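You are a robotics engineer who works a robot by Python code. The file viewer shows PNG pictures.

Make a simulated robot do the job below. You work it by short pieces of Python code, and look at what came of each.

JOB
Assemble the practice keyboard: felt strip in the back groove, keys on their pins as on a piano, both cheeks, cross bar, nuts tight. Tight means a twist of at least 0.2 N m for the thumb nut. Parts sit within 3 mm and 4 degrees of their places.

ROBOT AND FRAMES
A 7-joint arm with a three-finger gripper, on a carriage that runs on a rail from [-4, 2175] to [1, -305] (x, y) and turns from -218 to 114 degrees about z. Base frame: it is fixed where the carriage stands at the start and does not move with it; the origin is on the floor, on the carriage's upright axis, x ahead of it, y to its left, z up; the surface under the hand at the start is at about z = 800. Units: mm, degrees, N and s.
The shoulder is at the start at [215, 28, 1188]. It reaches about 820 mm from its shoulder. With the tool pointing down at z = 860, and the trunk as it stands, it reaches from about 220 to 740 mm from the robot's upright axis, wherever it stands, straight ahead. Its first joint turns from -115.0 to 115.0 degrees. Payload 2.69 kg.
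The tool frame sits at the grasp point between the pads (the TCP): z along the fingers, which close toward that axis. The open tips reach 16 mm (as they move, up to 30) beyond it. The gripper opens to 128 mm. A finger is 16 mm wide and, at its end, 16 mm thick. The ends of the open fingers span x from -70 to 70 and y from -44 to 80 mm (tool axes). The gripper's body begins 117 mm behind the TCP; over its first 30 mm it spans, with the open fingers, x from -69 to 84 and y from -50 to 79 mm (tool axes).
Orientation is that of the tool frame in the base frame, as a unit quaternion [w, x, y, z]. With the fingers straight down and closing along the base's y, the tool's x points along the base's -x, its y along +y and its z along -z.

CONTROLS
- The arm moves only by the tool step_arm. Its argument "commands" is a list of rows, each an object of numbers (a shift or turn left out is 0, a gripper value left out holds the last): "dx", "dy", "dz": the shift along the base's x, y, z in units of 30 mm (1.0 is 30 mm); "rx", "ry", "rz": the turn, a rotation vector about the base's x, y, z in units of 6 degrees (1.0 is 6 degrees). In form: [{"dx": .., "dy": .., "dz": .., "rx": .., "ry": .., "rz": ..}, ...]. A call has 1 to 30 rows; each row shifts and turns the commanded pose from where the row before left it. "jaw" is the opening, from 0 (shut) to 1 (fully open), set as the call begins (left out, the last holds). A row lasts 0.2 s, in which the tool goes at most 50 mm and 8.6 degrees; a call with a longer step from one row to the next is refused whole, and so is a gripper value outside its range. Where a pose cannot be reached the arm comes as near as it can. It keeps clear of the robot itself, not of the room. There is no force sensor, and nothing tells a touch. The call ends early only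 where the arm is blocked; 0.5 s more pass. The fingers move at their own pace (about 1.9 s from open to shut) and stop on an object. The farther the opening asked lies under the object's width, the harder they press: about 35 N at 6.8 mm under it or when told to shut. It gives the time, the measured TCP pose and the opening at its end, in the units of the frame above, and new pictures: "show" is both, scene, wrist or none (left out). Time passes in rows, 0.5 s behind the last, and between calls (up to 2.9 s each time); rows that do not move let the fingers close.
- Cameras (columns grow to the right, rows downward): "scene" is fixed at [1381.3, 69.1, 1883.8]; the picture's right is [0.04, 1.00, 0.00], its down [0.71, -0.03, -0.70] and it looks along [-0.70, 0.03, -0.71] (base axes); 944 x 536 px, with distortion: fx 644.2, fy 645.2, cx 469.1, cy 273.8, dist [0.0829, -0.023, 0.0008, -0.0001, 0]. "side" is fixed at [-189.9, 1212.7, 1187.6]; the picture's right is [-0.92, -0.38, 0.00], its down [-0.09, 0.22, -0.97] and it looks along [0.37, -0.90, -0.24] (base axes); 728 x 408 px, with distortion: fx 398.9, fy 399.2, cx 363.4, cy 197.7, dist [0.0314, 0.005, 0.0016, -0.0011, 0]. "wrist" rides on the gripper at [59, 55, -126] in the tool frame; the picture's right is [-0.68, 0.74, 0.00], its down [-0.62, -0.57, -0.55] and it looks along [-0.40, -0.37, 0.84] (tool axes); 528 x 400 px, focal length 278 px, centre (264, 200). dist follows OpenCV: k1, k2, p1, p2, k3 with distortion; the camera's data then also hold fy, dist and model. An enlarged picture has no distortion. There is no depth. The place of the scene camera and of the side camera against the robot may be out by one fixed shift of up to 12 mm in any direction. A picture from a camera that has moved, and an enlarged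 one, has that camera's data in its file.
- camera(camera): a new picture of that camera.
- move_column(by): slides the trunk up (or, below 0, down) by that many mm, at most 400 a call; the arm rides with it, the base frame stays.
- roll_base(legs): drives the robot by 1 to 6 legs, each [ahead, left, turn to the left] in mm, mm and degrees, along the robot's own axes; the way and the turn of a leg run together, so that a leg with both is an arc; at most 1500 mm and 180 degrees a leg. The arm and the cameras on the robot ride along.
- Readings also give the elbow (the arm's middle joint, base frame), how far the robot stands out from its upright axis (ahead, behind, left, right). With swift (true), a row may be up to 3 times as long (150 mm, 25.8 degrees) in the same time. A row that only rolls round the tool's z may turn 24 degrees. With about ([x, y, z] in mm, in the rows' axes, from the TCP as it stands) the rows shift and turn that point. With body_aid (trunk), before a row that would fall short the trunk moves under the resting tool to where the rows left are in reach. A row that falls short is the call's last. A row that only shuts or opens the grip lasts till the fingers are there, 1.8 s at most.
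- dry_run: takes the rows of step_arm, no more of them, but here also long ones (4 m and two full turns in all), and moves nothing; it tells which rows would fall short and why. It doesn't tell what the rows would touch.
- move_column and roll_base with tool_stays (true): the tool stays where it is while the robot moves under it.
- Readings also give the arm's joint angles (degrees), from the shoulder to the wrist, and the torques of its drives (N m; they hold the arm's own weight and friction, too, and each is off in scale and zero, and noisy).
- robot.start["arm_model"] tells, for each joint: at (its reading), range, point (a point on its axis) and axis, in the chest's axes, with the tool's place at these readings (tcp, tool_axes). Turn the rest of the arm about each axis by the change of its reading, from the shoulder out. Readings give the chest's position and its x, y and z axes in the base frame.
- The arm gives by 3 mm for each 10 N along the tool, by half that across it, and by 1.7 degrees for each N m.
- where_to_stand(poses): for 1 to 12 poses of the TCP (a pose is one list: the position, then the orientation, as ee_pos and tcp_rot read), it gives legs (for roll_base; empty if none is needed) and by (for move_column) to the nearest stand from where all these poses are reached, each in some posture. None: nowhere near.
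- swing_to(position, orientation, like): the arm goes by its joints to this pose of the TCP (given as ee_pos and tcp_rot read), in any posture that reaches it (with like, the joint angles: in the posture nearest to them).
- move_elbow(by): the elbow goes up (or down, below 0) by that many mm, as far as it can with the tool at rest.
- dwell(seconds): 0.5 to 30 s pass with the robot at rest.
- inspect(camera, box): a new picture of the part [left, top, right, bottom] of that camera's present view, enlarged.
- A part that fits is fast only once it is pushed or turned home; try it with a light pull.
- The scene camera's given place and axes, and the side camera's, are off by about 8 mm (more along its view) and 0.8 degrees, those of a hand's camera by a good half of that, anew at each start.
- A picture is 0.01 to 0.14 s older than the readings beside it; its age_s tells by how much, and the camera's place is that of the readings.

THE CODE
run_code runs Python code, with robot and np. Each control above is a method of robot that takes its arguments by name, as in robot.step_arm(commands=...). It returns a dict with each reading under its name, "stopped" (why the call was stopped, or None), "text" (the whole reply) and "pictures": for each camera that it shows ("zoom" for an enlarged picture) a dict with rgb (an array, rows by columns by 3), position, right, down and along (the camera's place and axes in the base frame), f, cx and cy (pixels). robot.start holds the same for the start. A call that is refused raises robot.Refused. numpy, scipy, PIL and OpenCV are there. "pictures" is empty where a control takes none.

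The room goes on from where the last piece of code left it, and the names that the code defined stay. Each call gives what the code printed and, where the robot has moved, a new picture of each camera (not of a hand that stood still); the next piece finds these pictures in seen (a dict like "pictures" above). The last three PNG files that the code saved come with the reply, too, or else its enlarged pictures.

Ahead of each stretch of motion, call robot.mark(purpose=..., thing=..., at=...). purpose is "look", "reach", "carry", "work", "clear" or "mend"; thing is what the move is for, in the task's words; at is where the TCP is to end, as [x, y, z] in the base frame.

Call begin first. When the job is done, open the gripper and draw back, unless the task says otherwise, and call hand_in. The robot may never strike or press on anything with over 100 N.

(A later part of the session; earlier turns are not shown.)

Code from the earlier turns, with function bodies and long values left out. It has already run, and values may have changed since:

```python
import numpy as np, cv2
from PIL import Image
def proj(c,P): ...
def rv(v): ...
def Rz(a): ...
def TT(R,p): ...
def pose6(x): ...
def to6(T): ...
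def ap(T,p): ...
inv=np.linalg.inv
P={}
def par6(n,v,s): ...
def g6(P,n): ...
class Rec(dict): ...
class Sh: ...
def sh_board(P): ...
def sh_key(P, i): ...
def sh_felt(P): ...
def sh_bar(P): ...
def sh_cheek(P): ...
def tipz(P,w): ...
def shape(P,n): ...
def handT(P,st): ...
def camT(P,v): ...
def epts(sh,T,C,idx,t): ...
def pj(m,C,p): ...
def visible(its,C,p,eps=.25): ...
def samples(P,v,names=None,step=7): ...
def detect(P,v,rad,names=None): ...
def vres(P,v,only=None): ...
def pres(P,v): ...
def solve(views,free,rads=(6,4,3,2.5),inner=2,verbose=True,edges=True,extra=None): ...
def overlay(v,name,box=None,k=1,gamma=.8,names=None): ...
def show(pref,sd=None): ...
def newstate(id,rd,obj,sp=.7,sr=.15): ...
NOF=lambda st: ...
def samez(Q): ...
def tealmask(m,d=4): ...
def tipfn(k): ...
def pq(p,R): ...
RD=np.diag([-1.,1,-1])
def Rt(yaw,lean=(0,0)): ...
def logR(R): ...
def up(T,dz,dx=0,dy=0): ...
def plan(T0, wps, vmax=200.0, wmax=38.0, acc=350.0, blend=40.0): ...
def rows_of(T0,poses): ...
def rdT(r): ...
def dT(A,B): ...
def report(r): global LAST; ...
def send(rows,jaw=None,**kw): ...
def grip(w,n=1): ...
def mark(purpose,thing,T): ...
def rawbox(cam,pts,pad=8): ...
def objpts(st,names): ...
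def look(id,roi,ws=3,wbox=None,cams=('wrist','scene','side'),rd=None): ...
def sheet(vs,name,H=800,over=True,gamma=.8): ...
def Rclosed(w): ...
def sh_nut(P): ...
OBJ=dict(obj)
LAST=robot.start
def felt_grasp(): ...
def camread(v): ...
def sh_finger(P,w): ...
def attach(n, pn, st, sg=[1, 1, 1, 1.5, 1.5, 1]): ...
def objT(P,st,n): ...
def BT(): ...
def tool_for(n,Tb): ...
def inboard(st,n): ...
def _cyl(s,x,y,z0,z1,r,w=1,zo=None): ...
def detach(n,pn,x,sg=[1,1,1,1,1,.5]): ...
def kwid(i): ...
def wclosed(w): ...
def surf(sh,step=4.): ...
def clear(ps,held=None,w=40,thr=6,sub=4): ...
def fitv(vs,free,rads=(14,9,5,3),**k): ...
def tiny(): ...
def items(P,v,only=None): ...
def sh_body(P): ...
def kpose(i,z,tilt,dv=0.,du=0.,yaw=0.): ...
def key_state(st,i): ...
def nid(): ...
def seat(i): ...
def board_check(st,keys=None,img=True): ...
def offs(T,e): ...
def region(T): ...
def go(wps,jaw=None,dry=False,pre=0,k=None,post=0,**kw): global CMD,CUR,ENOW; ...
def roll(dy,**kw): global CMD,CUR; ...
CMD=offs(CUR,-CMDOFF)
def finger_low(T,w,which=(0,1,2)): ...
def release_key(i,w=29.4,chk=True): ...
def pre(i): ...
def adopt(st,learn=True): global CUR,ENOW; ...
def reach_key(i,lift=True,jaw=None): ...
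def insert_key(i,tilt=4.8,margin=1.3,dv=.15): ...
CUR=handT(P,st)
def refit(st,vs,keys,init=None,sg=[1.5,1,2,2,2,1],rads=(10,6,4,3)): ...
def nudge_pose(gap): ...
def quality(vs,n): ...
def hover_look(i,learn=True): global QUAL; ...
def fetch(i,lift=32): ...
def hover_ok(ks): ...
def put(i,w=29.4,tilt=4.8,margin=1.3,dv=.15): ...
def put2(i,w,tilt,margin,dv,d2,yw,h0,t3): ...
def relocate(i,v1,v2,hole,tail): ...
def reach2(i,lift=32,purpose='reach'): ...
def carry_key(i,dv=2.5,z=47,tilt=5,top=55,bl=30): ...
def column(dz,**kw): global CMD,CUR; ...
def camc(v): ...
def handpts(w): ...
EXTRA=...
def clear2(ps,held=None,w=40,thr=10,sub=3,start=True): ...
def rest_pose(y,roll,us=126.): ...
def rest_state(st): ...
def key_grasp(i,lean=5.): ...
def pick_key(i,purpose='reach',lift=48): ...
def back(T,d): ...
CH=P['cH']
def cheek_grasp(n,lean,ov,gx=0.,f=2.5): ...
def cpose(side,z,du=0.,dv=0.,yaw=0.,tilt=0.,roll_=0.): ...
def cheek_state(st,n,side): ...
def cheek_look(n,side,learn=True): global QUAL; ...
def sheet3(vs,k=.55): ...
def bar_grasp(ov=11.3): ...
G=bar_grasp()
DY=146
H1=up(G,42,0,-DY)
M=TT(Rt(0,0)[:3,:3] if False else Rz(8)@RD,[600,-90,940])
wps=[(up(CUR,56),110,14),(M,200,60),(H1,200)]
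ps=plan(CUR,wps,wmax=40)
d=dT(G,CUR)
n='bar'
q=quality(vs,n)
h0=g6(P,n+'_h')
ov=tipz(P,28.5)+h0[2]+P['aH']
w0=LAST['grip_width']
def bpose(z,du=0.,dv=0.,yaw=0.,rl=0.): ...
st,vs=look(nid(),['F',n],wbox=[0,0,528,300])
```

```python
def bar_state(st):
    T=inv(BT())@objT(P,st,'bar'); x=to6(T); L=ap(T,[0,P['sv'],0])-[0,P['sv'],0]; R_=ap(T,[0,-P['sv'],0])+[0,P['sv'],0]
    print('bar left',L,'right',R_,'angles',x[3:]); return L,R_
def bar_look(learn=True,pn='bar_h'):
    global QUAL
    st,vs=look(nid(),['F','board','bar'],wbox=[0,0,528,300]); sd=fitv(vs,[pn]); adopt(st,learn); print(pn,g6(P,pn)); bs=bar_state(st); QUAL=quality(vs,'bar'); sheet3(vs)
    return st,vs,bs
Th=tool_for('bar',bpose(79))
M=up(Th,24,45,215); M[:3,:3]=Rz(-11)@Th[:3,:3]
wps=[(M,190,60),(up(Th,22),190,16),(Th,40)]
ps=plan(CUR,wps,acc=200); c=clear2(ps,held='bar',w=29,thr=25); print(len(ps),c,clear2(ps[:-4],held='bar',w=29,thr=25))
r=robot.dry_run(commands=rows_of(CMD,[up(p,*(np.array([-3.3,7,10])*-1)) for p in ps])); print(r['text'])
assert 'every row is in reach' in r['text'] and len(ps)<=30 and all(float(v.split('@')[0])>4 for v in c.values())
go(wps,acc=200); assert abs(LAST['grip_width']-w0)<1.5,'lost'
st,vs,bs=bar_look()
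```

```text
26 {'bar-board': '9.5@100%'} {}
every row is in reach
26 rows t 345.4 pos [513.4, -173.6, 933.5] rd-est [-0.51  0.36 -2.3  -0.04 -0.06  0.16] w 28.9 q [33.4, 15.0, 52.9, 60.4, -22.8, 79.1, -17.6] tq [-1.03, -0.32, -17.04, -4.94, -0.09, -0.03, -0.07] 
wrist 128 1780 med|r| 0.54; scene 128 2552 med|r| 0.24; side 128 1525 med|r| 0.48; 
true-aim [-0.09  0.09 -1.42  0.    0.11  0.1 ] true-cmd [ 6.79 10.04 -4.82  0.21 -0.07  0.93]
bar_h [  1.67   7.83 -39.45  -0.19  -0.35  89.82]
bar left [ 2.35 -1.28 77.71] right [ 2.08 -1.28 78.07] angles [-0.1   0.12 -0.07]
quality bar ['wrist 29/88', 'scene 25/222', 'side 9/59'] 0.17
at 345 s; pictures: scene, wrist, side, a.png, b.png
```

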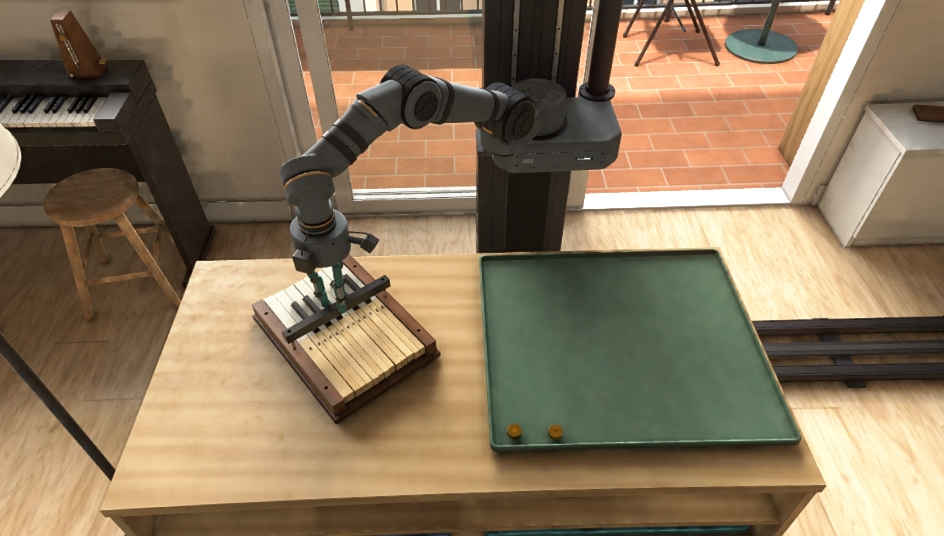

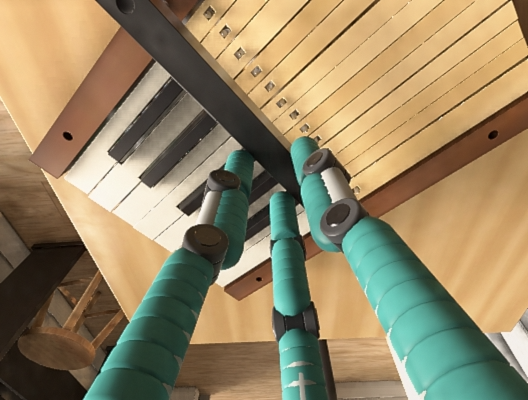

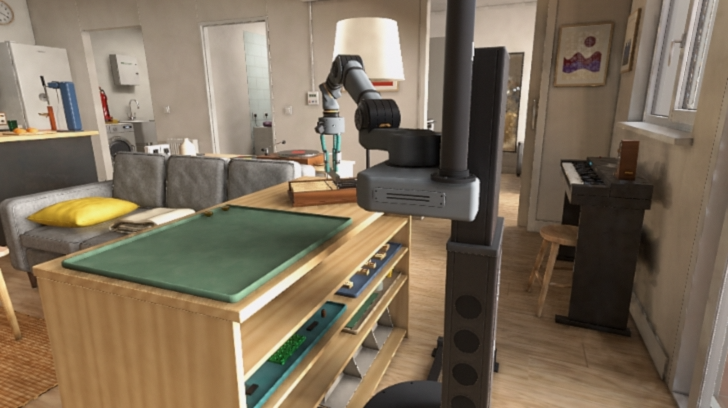

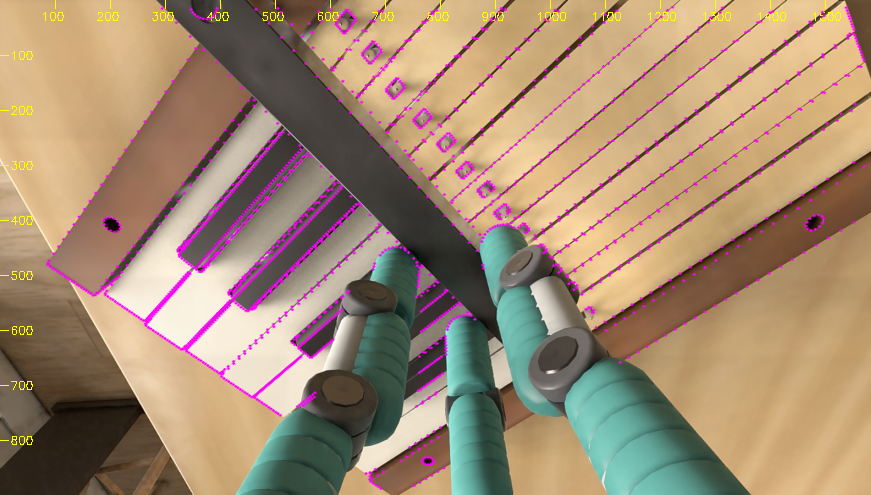

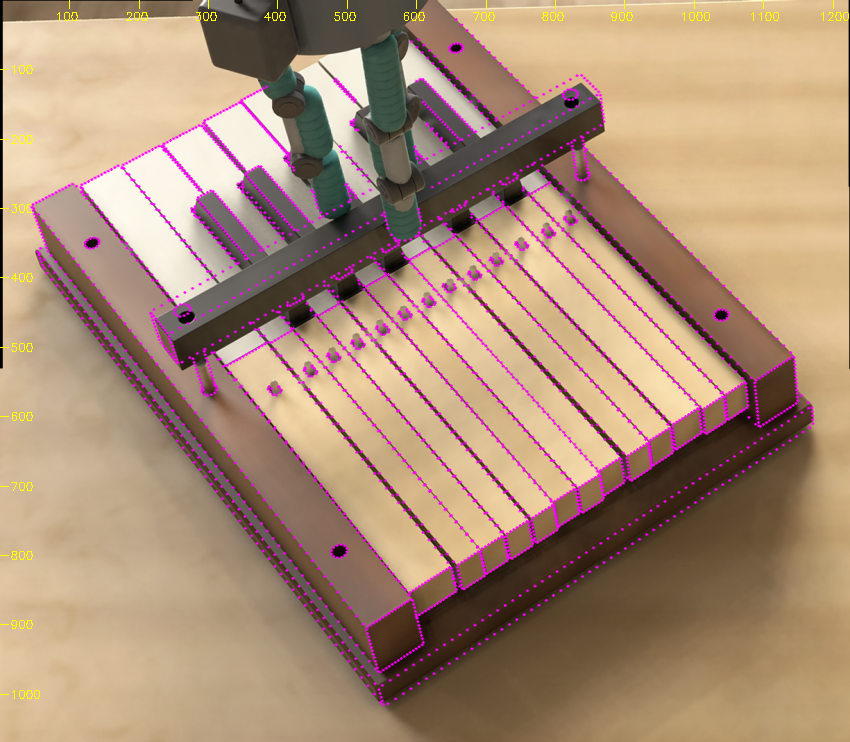

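```python
par6('bar_h',h0,[1,1,3,1.5,4,1])
overlay(vs[0],'a.png',k=.6); overlay(vs[1],'b.png',box=[150,50,950,600],k=1.2); overlay(vs[2],'c.png',box=[250,50,550,300],k=3)
print(quality(vs,'bar'))
```

```text
quality bar ['wrist 0/89', 'scene 13/222', 'side 6/61'] 0.05
0.051075268817204304
at 345 s; pictures: a.png, b.png, c.png
```

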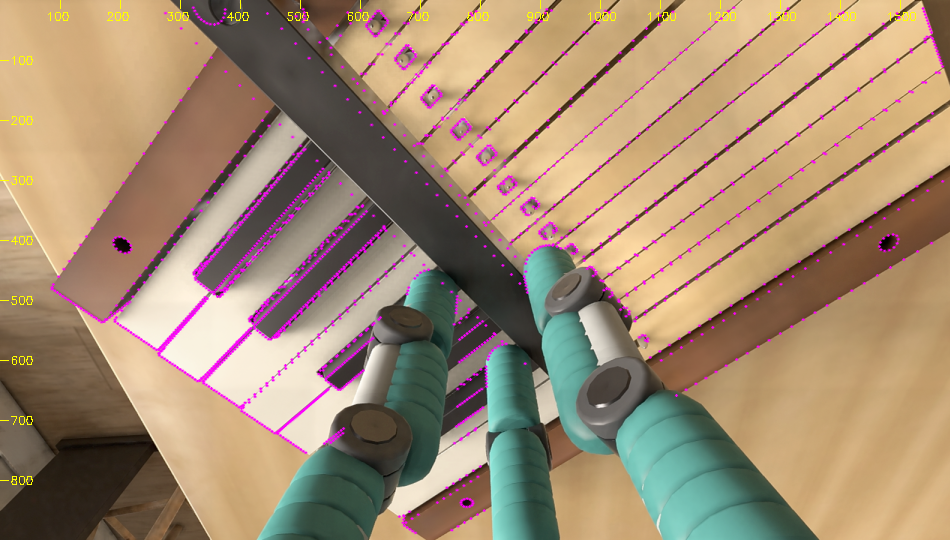

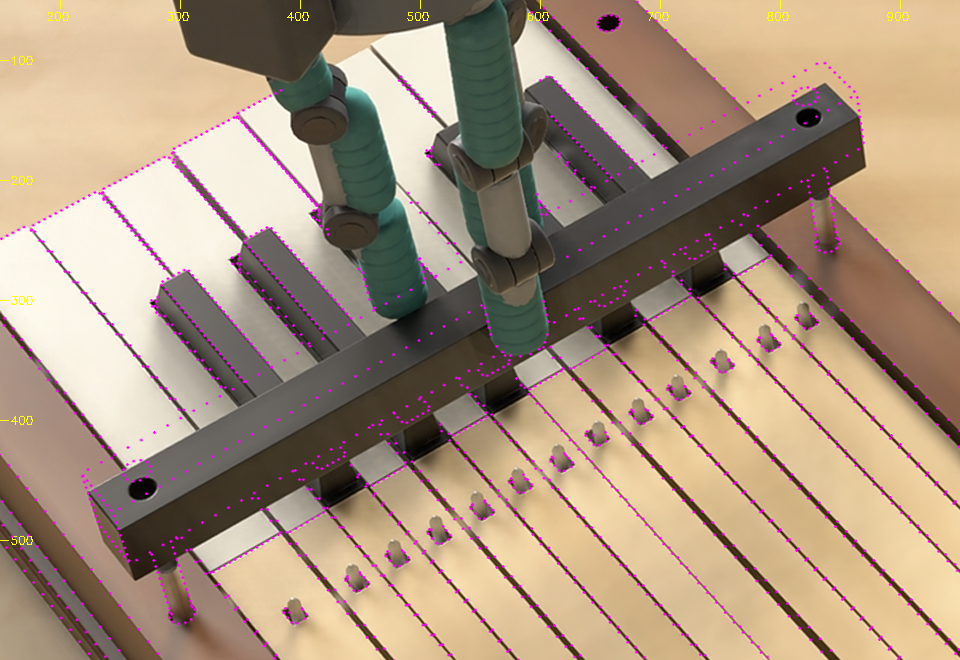

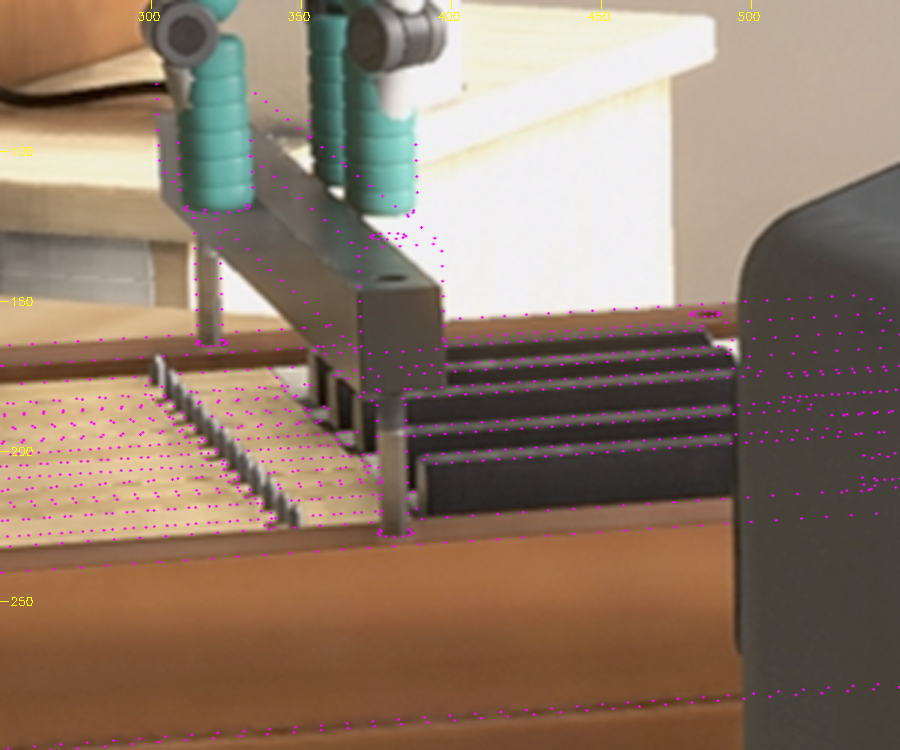

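```python
par6('bar_h',h0+[0,0,-8.5,0,0,0],[1.5,1,3,2,3,1])
sd=fitv(vs,['bar_h']); adopt(st,False); print(g6(P,'bar_h'),'overlap',tipz(P,28.5)+g6(P,'bar_h')[2]+P['aH']); bar_state(st); print(quality(vs,'bar'))
overlay(vs[0],'a.png',k=.6); overlay(vs[1],'b.png',box=[150,50,950,600],k=1.2); overlay(vs[2],'c.png',box=[250,50,550,300],k=3)
```

```text
wrist 128 1824 med|r| 0.53; scene 128 2750 med|r| 0.25; side 128 1561 med|r| 0.47; 
true-aim [-0.02 -0.    0.   -0.   -0.01  0.  ] true-cmd [ 6.78 10.04 -4.82  0.21 -0.08  0.93]
[  0.66   5.84 -47.47  -0.58   0.39  90.05] overlap 3.7882847814457854
bar left [-0.16 -0.25 68.97] right [ 0.45 -0.24 70.82] angles [-0.49  0.86  0.16]
quality bar ['wrist 80/92', 'scene 213/228', 'side 58/63'] 0.92
0.9164490861618799
at 345 s; pictures: a.png, b.png, c.png
```

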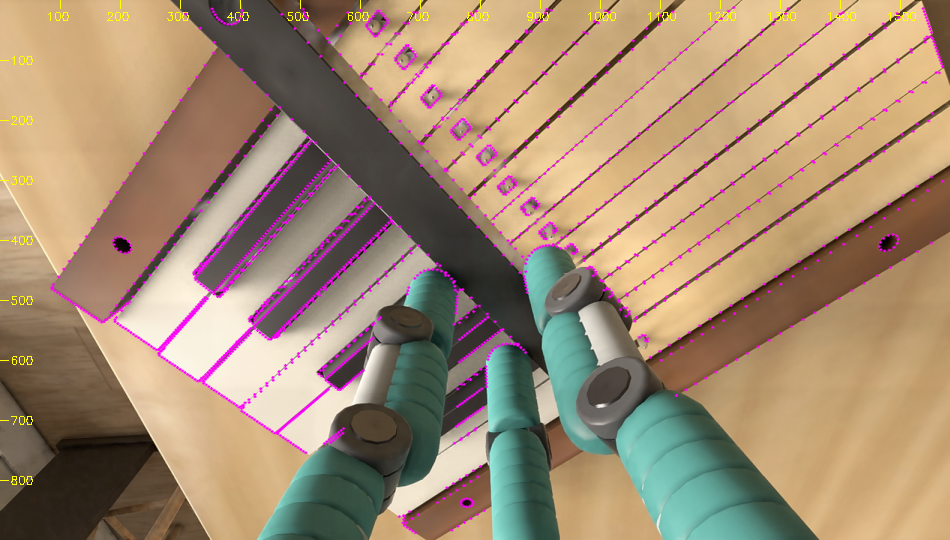

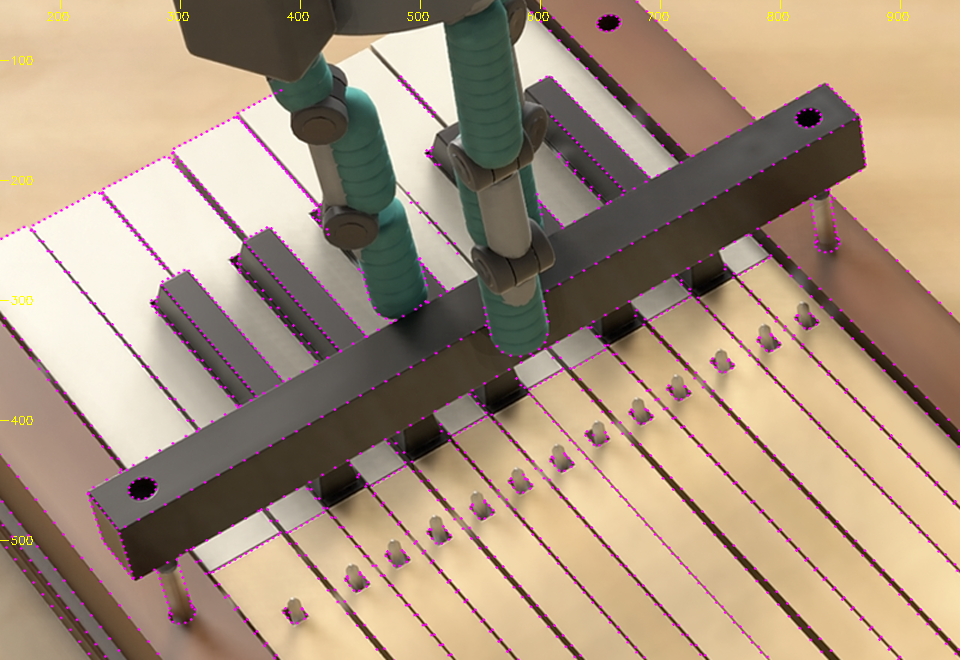

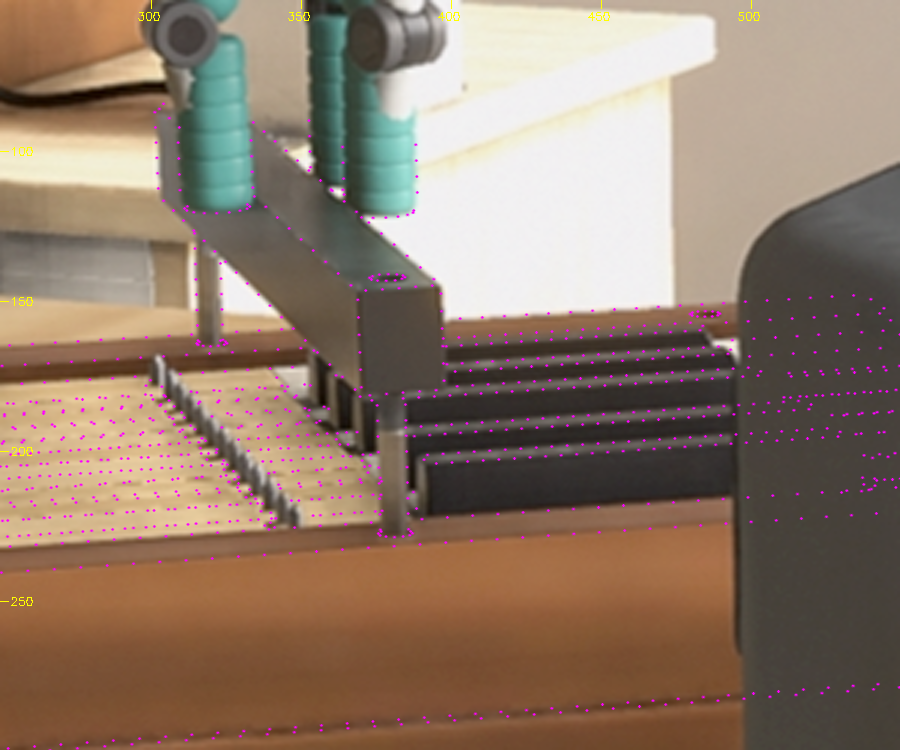

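```python
t3=LAST['joint torques'][2]; par6('bar_h',g6(P,'bar_h'),[1,1,3,1.5,2,1])
go([(tool_for('bar',bpose(62)),12)],k=1.)
st,vs,bs=bar_look(False); assert QUAL>.6 and bs[0][2]<65 and bs[1][2]<65 and LAST['joint torques'][2]-t3<2,'stuck'
go([(tool_for('bar',bpose(44)),28,2),(tool_for('bar',bpose(CH+.2)),12)],k=.8)
st,vs,bs=bar_look(False)
```

```text
4 rows t 346.7 pos [512.3, -174.4, 926.7] rd-est [-0.91  0.11  0.29  0.12 -0.2   0.16] w 28.9 q [33.9, 15.0, 53.9, 60.2, -21.5, 78.6, -18.4] tq [-0.79, -0.02, -16.81, -4.69, -0.04, -0.07, -0.1] 
wrist 129 1825 med|r| 0.54; scene 129 2731 med|r| 0.24; side 129 1547 med|r| 0.49; 
true-aim [ 0.36  0.21  0.69  0.1  -0.13  0.19] true-cmd [ 7.13 10.24 -4.13  0.31 -0.21  1.12]
bar_h [  0.48   5.74 -47.91  -0.46   0.24  90.02]
bar left [ 0.16  0.15 62.5 ] right [ 0.74  0.15 62.03] angles [ 0.12 -0.32  0.15]
quality bar ['wrist 80/93', 'scene 215/226', 'side 55/64'] 0.91
7 rows t 348.5 pos [512.6, -175.3, 901.2] rd-est [-0.84 -0.86 -0.72  0.41 -0.04 -0.08] w 28.9 q [33.3, 15.9, 56.3, 61.1, -20.2, 74.5, -17.0] tq [-0.68, -0.12, -16.96, -4.64, -0.15, -0.18, 0.03] 
wrist 130 1798 med|r| 0.60; scene 130 2561 med|r| 0.27; side 130 1406 med|r| 0.47; 
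true-aim [ 0.05 -0.71  1.38  0.18 -0.09 -0.03] true-cmd [ 7.13  9.48 -2.72  0.47 -0.28  1.04]
bar_h [  0.55   5.75 -47.58  -0.5    0.63  90.21]
bar left [-0.54 -0.59 38.88] right [ 0.09 -0.59 38.67] angles [0.06 0.22 0.17]
quality bar ['wrist 77/90', 'scene 199/218', 'side 52/57'] 0.90
at 348 s; pictures: scene, wrist, side, a.png, b.png
```

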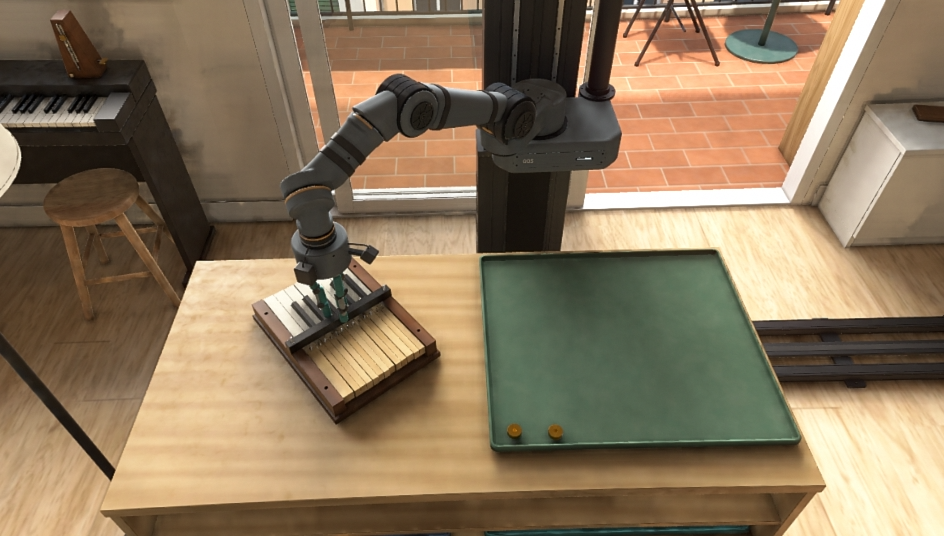

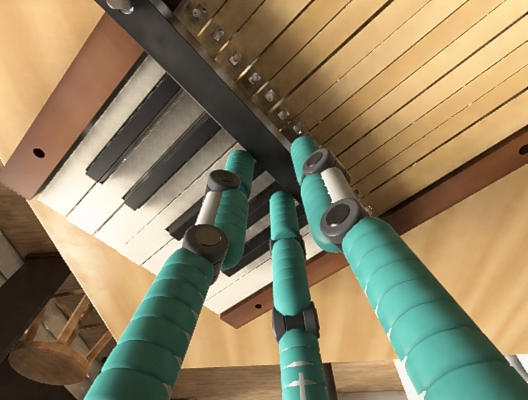

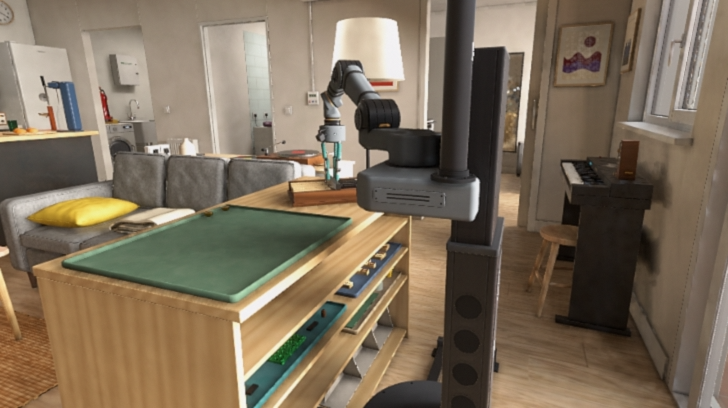

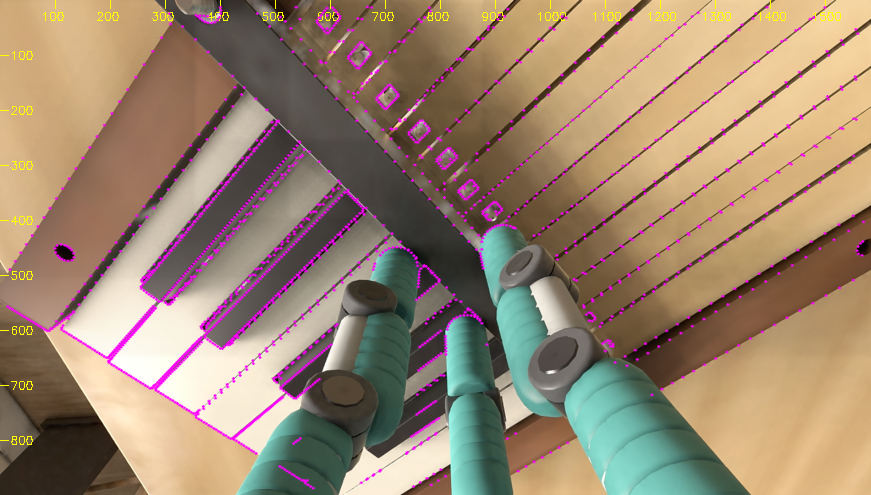

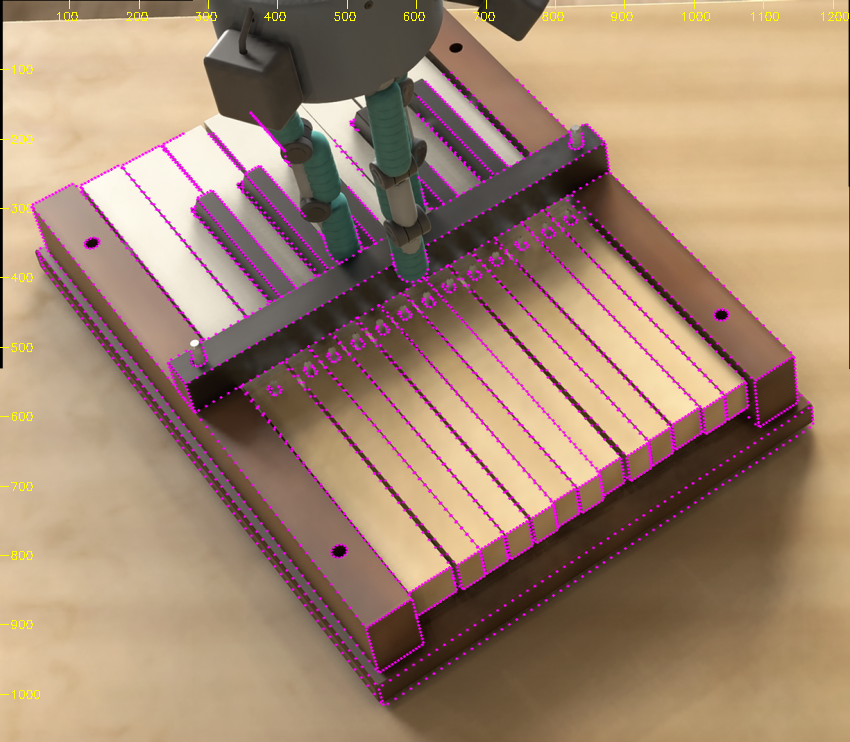

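```python
mark('clear','cross bar',CUR); grip(42)
detach('bar','bar_b',to6(bpose(CH)),[1,1,2,1,1,.5])
st,vs,bs=bar_look(True,'bar_b')
z1=robot.inspect(camera='scene',box=[490,405,590,460])['pictures']['zoom']['rgb']
z2=robot.inspect(camera='side',box=[185,195,245,229])['pictures']['zoom']['rgb']
z3=robot.inspect(camera='side',box=[305,160,365,194])['pictures']['zoom']['rgb']
Image.fromarray(z1).save('a.png'); Image.fromarray(z2).save('b.png'); Image.fromarray(z3).save('c.png')
```

```text
t 349.0 pos [512.8, -176.3, 901.7] rd-est [-0.7  -1.15 -1.6   0.07 -0.01 -0.05] w 42.6 q [33.2, 15.9, 56.3, 61.2, -20.2, 74.3, -16.9] tq [-0.36, -0.56, -16.77, -5.26, -0.08, 0.13, -0.07] 
wrist 131 1816 med|r| 0.63; scene 131 2539 med|r| 0.28; side 131 1413 med|r| 0.47; 
true-aim [-0.06 -0.29 -0.93 -0.    0.   -0.02] true-cmd [ 7.07  9.19 -3.64  0.47 -0.28  1.02]
bar_b [-0.26 -0.69 36.98  0.02 -0.08 -0.02]
bar left [-0.22 -0.69 37.02] right [-0.3  -0.69 36.95] angles [ 0.02 -0.08 -0.02]
quality bar ['wrist 71/111', 'scene 196/211', 'side 49/57'] 0.83
at 349 s; pictures: scene, wrist, side, a.png, b.png, c.png
```

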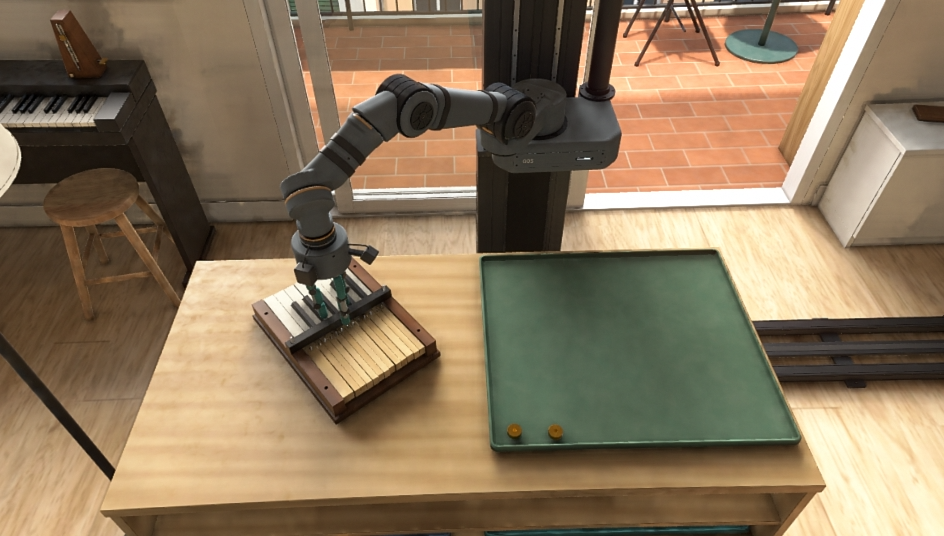

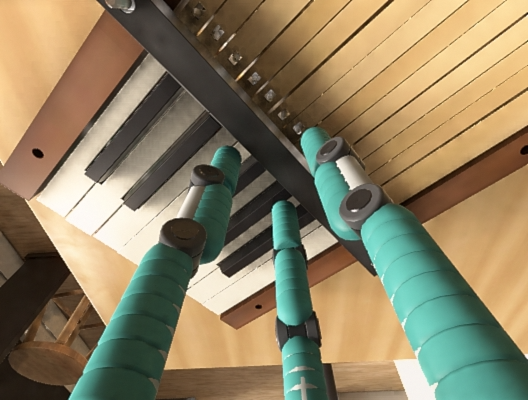

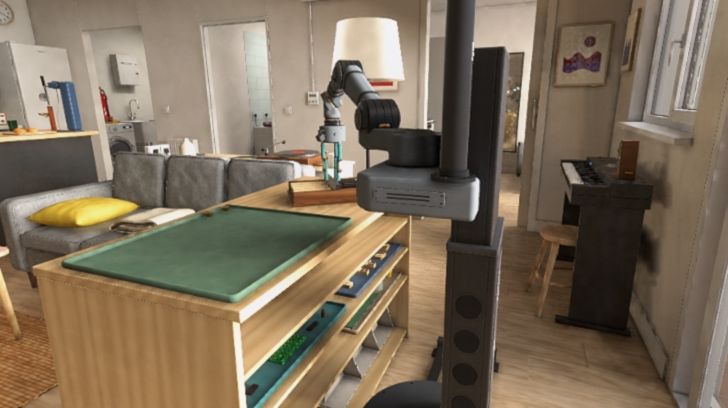

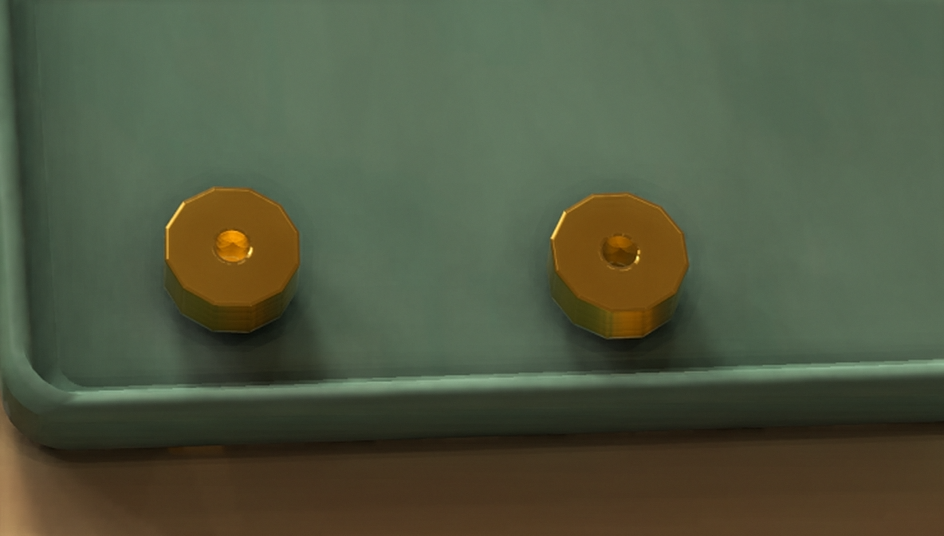

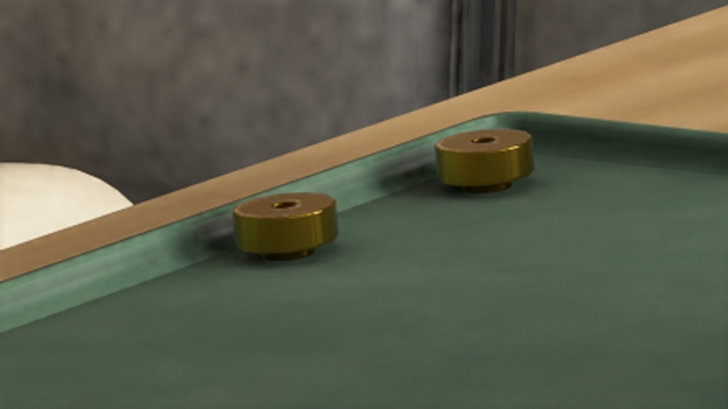

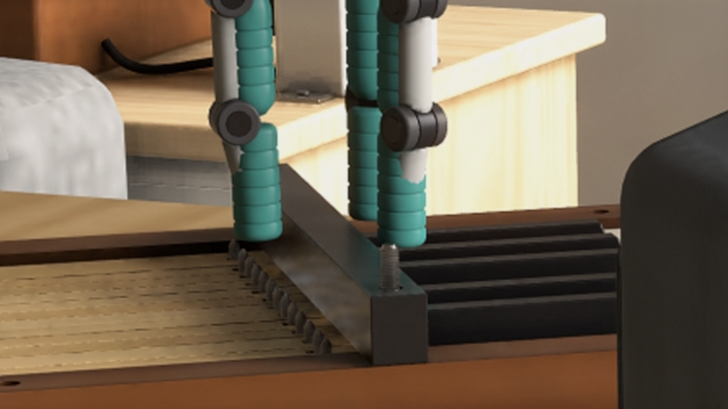

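```python
st,vs=look(nid(),['n0','n1'],cams=('scene','side'))
cs_,cd_=camc(vs[0]),camc(vs[1])
def draw(v,cc,segs,k,name,box=None):
    import cv2
    im=cv2.resize(np.ascontiguousarray(v['m']['rgb']),None,fx=k,fy=k,interpolation=cv2.INTER_CUBIC)
    for (a,b,col) in segs:
        q=proj(cc,np.linspace(a,b,25))
        for p in q: cv2.circle(im,(int((p[0]+.5)*k),int((p[1]+.5)*k)),1,col,-1)
    if box: im=im[int(box[1]*k):int(box[3]*k),int(box[0]*k):int(box[2]*k)]
    Image.fromarray(im).save(name)
segs=[([786,150,808.9],[786,280,808.9],(255,0,0)),([790,150,821],[790,280,821],(255,255,0)),([798,150,821],[798,280,821],(0,0,255)),([750,138,821],[790,138,821],(255,0,255))]
print(vs[0]['m']['rgb'].shape,vs[1]['m']['rgb'].shape, proj(cs_,np.array([[766,242,822.]])),proj(cd_,np.array([[766,242,822.]])))
draw(vs[0],cs_,segs,1.5,'a.png'); draw(vs[1],cd_,segs,1.5,'b.png')
```

```text
(536, 944, 3) (408, 727, 3) [593.87 265.7 ] [313.81 212.3 ]
at 349 s; pictures: a.png, b.png
```

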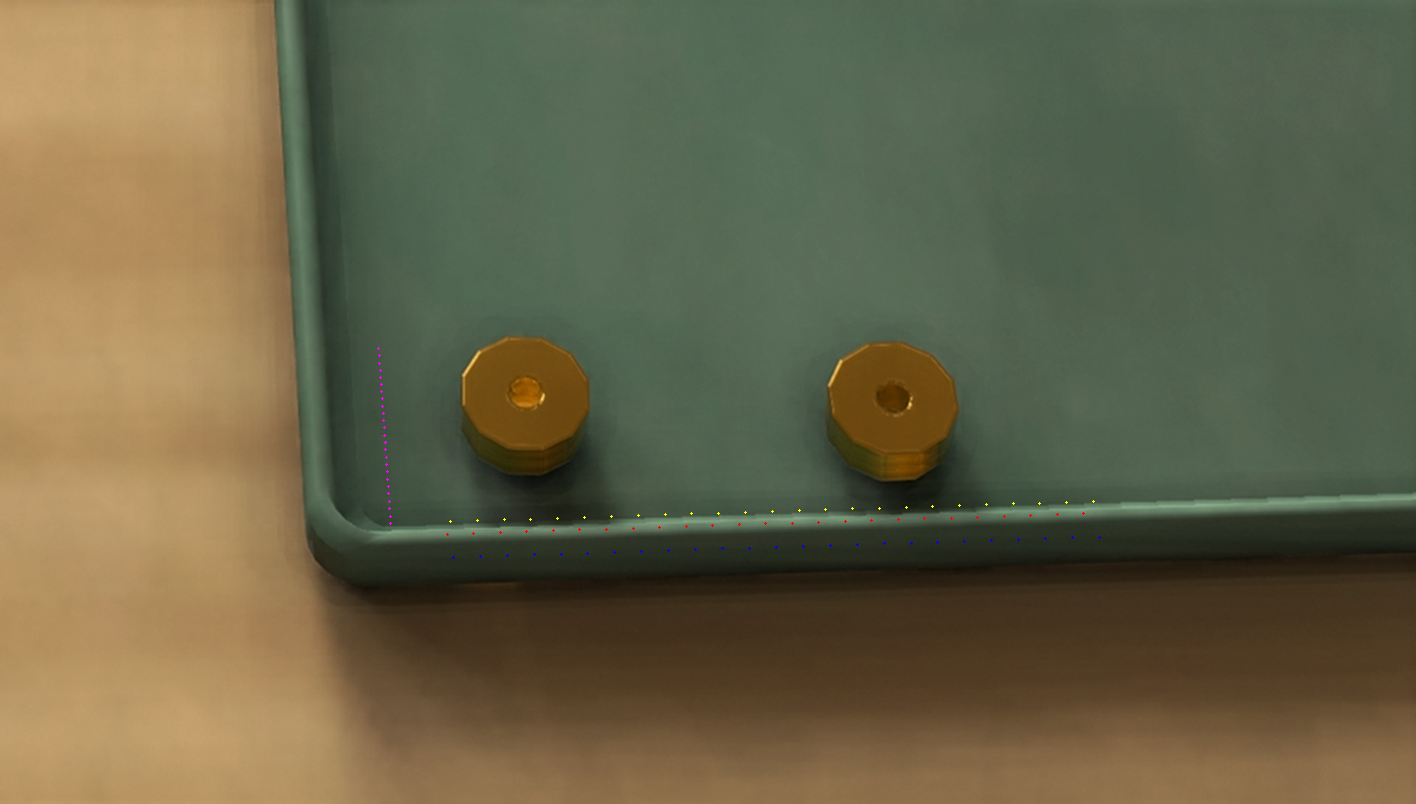

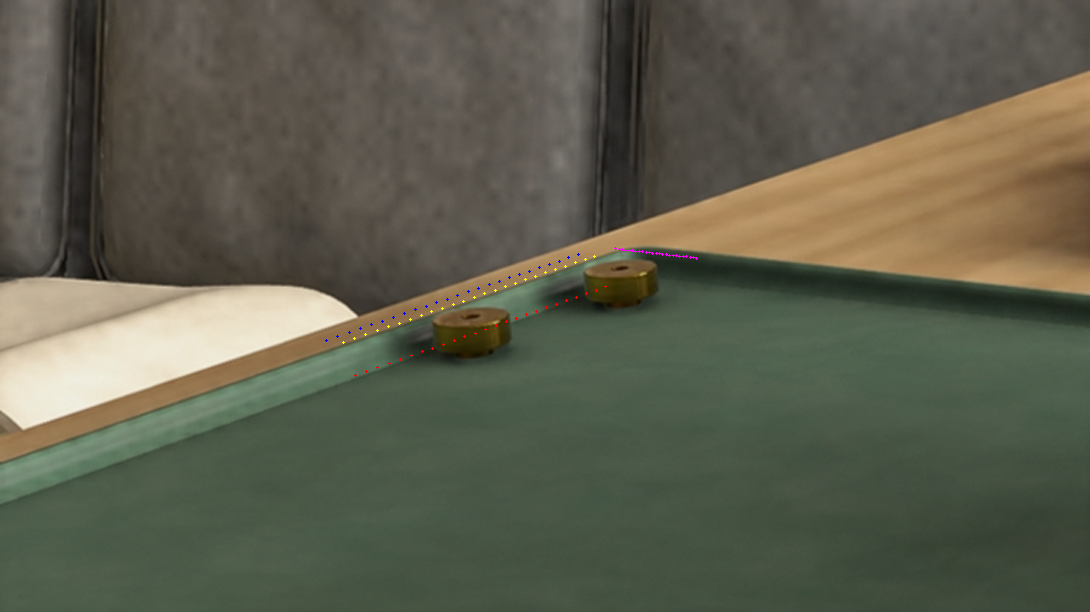

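```python
NW=2*P['nR']*np.cos(np.radians(15)); NH=P['nH']
def nut_grasp(n,lean=6.5,yaw=90.,ov=8.4,dx=0.,head=0.):
    p=g6(P,OBJ[n][1])[:3]+[dx,0,NH]
    R_=Rz(head)@rv([0,-lean,0])@Rz(yaw-head)@RD
    return TT(R_,p)@TT(np.eye(3),[0,0,-(tipz(P,NW)-ov)])
G=nut_grasp('n1',dx=-2.3); print(G.round(2),NW,'wrist',ap(G,[0,0,-280]))
EXTRA['rimB']=[786,122,800,802,688,819]; EXTRA['rimR']=[303,122,800,802,137,819]
print(clear2([up(G,24),G],w=35,thr=12,start=False))
M=up(G,70,-90,-130); M[:3,:3]=Rz(48)@RD
wps=[(up(CUR,36),110,14),(M,200,60),(up(G,50),150,20),(up(G,24),60)]
ps=plan(CUR,wps,wmax=41); print(len(ps),clear2(ps,w=42,thr=16))
print([np.round(to6(p@inv(TT(RD,[0,0,0]))),0).tolist() for p in ps[::3]])
_=go(wps+[(G,60)],dry=True,wmax=41)
```

```text
[[ -0.    -0.99   0.11 761.53]
 [ -1.     0.     0.   242.11]
 [ -0.    -0.11  -0.99 843.42]
 [  0.     0.     0.     1.  ]] 26.120315580874408 wrist [ 729.83  242.11 1121.62]
{'fing-n1': '3.4@100%', 'fing-trayfloor': '1.3@100%', 'fing-table': '9.0@100%', 'fing-rimB': '0.5@100%'}
26 {'fing-k8': '12.8@1%', 'fing-k11': '15.4@1%', 'fing-bar': '3.8@1%', 'fing-n1': '15.5@100%', 'fing-k6': '14.6@1%'}
[[513.0, -175.0, 909.0, 0.0, 1.0, -52.0], [523.0, -159.0, 937.0, 0.0, 1.0, -47.0], [558.0, -95.0, 931.0, 0.0, 0.0, -24.0], [595.0, -26.0, 925.0, 0.0, 0.0, -0.0], [633.0, 42.0, 919.0, 0.0, 0.0, 24.0], [672.0, 110.0, 913.0, -0.0, -0.0, 47.0], [708.0, 164.0, 905.0, -3.0, -1.0, 65.0], [745.0, 219.0, 897.0, -5.0, -0.0, 82.0], [762.0, 242.0, 874.0, -6.0, -0.0, 90.0]]
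28 rows; every row is in reach
at 349 s; pictures: scene, wrist, side
```

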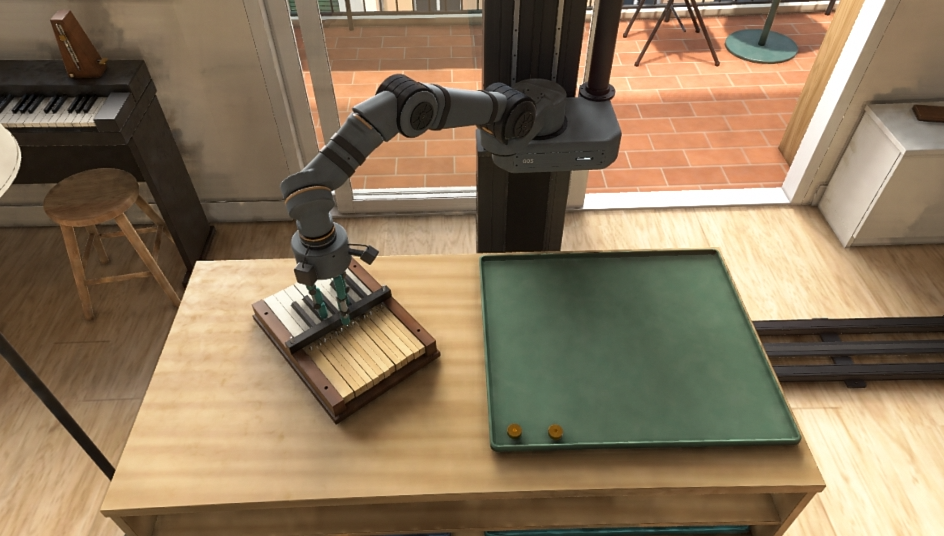

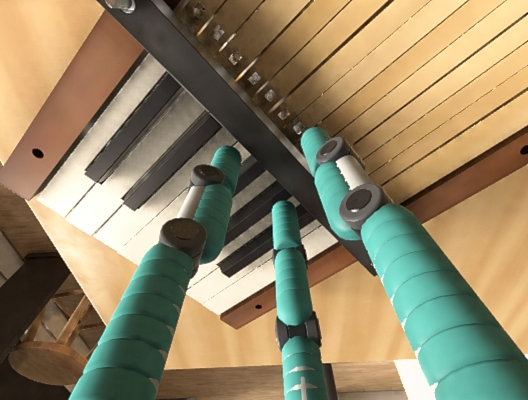

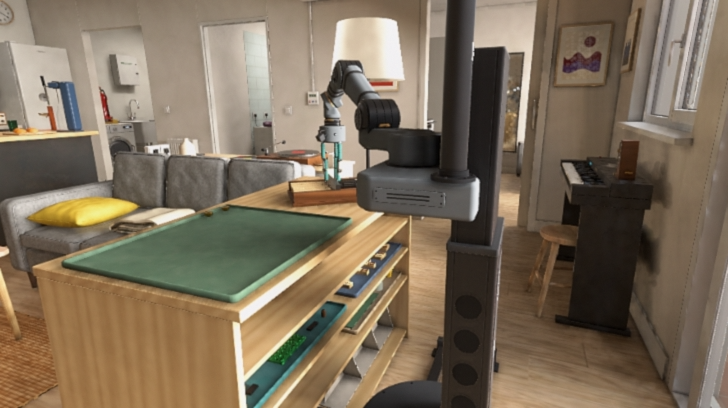

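```python
mark('reach','thumb nut',G); go(wps,jaw=35.5,wmax=41)
st,vs=look(nid(),['F','n1','n0'],wbox=[0,0,528,300]); sd=fitv(vs,[]); adopt(st); q=quality(vs,'n1'); d=dT(G,CUR); print(d); sheet3(vs)
```

```text
26 rows t 354.7 pos [761.8, 241.3, 866.6] rd-est [ 0.27 -0.81 -0.82 -0.63  0.82 -0.36] w 35.8 q [8.3, -7.5, 73.7, 32.4, -23.8, 80.7, -112.3] tq [-0.08, -0.7, -18.67, -4.77, -0.05, -0.28, 0.0] 
wrist 133 244 med|r| 0.28; scene 133 155 med|r| 0.39; side 133 103 med|r| 0.42; 
true-aim [ 1.21 -0.38 -1.32 -0.7   0.87 -0.39] true-cmd [ 8.13  9.34 -5.34 -0.39  0.59  0.52]
quality n1 ['wrist 77/87', 'scene 48/57', 'side 25/31'] 0.86
[ -1.21   0.38 -22.68   0.7   -0.87   0.39]
at 355 s; pictures: scene, wrist, side, a.png, b.png
```

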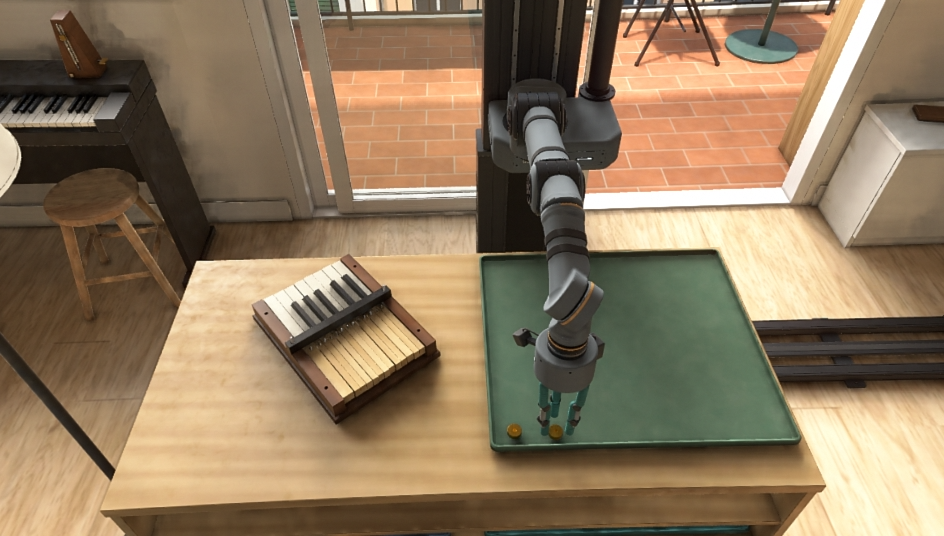

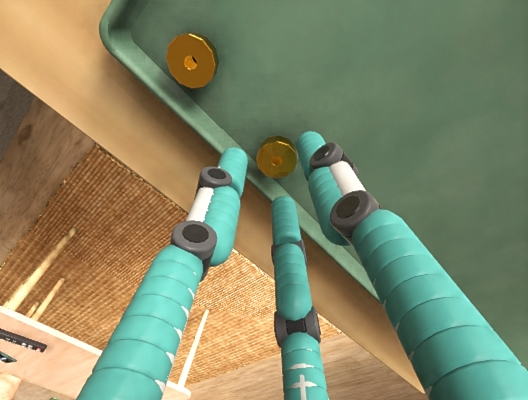

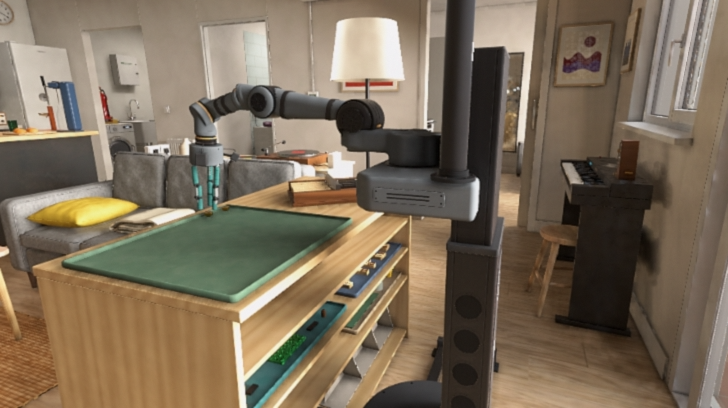

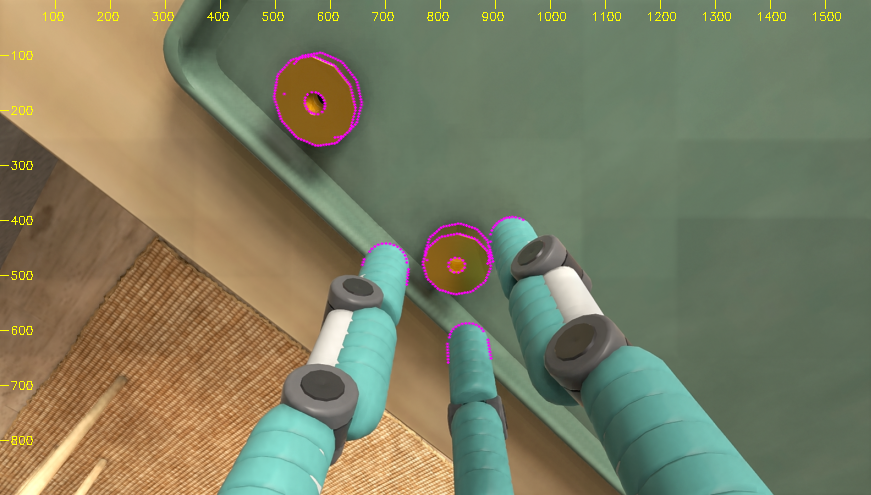

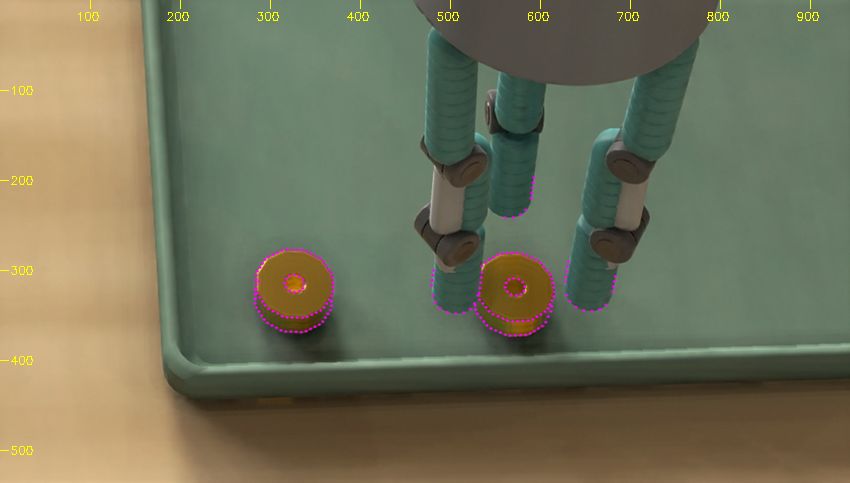

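```python
go([(up(G,12),30,2),(G,20)],acc=120,k=1.)
st,vs=look(nid(),['F','n1','n0'],wbox=[0,0,528,300]); sd=fitv(vs,[]); adopt(st); d=dT(G,CUR); print(d); assert abs(d[2])<1.8 and np.abs(d[:2]).max()<2.5
grip(0,2); n='n1'
st,vs=look(nid(),['F','n1','n0'],wbox=[0,0,528,300],ws=4)
x=to6(CUR@TT(np.eye(3),[0,0,tipz(P,NW)+5.4])@inv(TT(RD,[0,0,0]))@TT(Rz(-104),[0,0,0])); print(x)
par6(n+'_1',x,[2,2,2,5,5,10]); st['obj'][n]=('world',n+'_1')
sd=fitv(vs,[n+'_1']); adopt(st); print(g6(P,n+'_1')); q=quality(vs,n); attach(n,n+'_h',st,[.6,.6,1.5,3,3,5]); h0=g6(P,n+'_h'); print(h0,'overlap',tipz(P,NW)+h0[2]+NH)
overlay(vs[0],'a.png',box=[850,450,1450,900],k=1.5); overlay(vs[1],'b.png'); overlay(vs[2],'c.png')
```

```text
6 rows t 356.2 pos [758.8, 242.8, 842.5] rd-est [-2.73  0.69 -0.92  0.08  0.1   0.  ] w 35.8 q [11.1, -10.8, 73.2, 39.2, -19.9, 71.9, -109.3] tq [-0.87, -0.59, -18.35, -5.37, -0.01, -0.27, -0.09] 
wrist 134 253 med|r| 0.30; scene 134 156 med|r| 0.42; side 134 96 med|r| 0.52; 
true-aim [-1.82 -0.23  0.07  0.05  0.21 -0.03] true-cmd [ 6.32  9.11 -5.26 -0.34  0.8   0.49]
[ 1.82  0.23 -0.07 -0.05 -0.21  0.03]
t 357.4 pos [759.0, 243.0, 842.7] rd-est [-0.71  1.12 -0.79  0.08 -0.2   0.61] w 26.6 q [11.1, -10.8, 73.2, 39.2, -19.8, 71.9, -109.9] tq [-0.56, -0.19, -17.9, -5.49, -0.08, -0.19, -0.05] 
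[763.51 241.91 809.04   1.57  -6.09 -14.04]
wrist 135 275 med|r| 0.35; scene 135 135 med|r| 0.37; side 135 84 med|r| 0.37; 
true-aim [ 0.19  0.12  0.46  0.28 -0.07  0.49] true-cmd [ 6.51  9.23 -4.81 -0.07  0.73  0.98]
[763.47 242.18 809.35   0.62  -2.86 -19.  ]
quality n1 ['wrist 53/62', 'scene 28/41', 'side 18/22'] 0.79
[  -0.05    0.29  -34.79   -1.8     3.02 -109.41] overlap 8.274547985347258
at 357 s; pictures: scene, wrist, side, a.png, b.png, c.png
```

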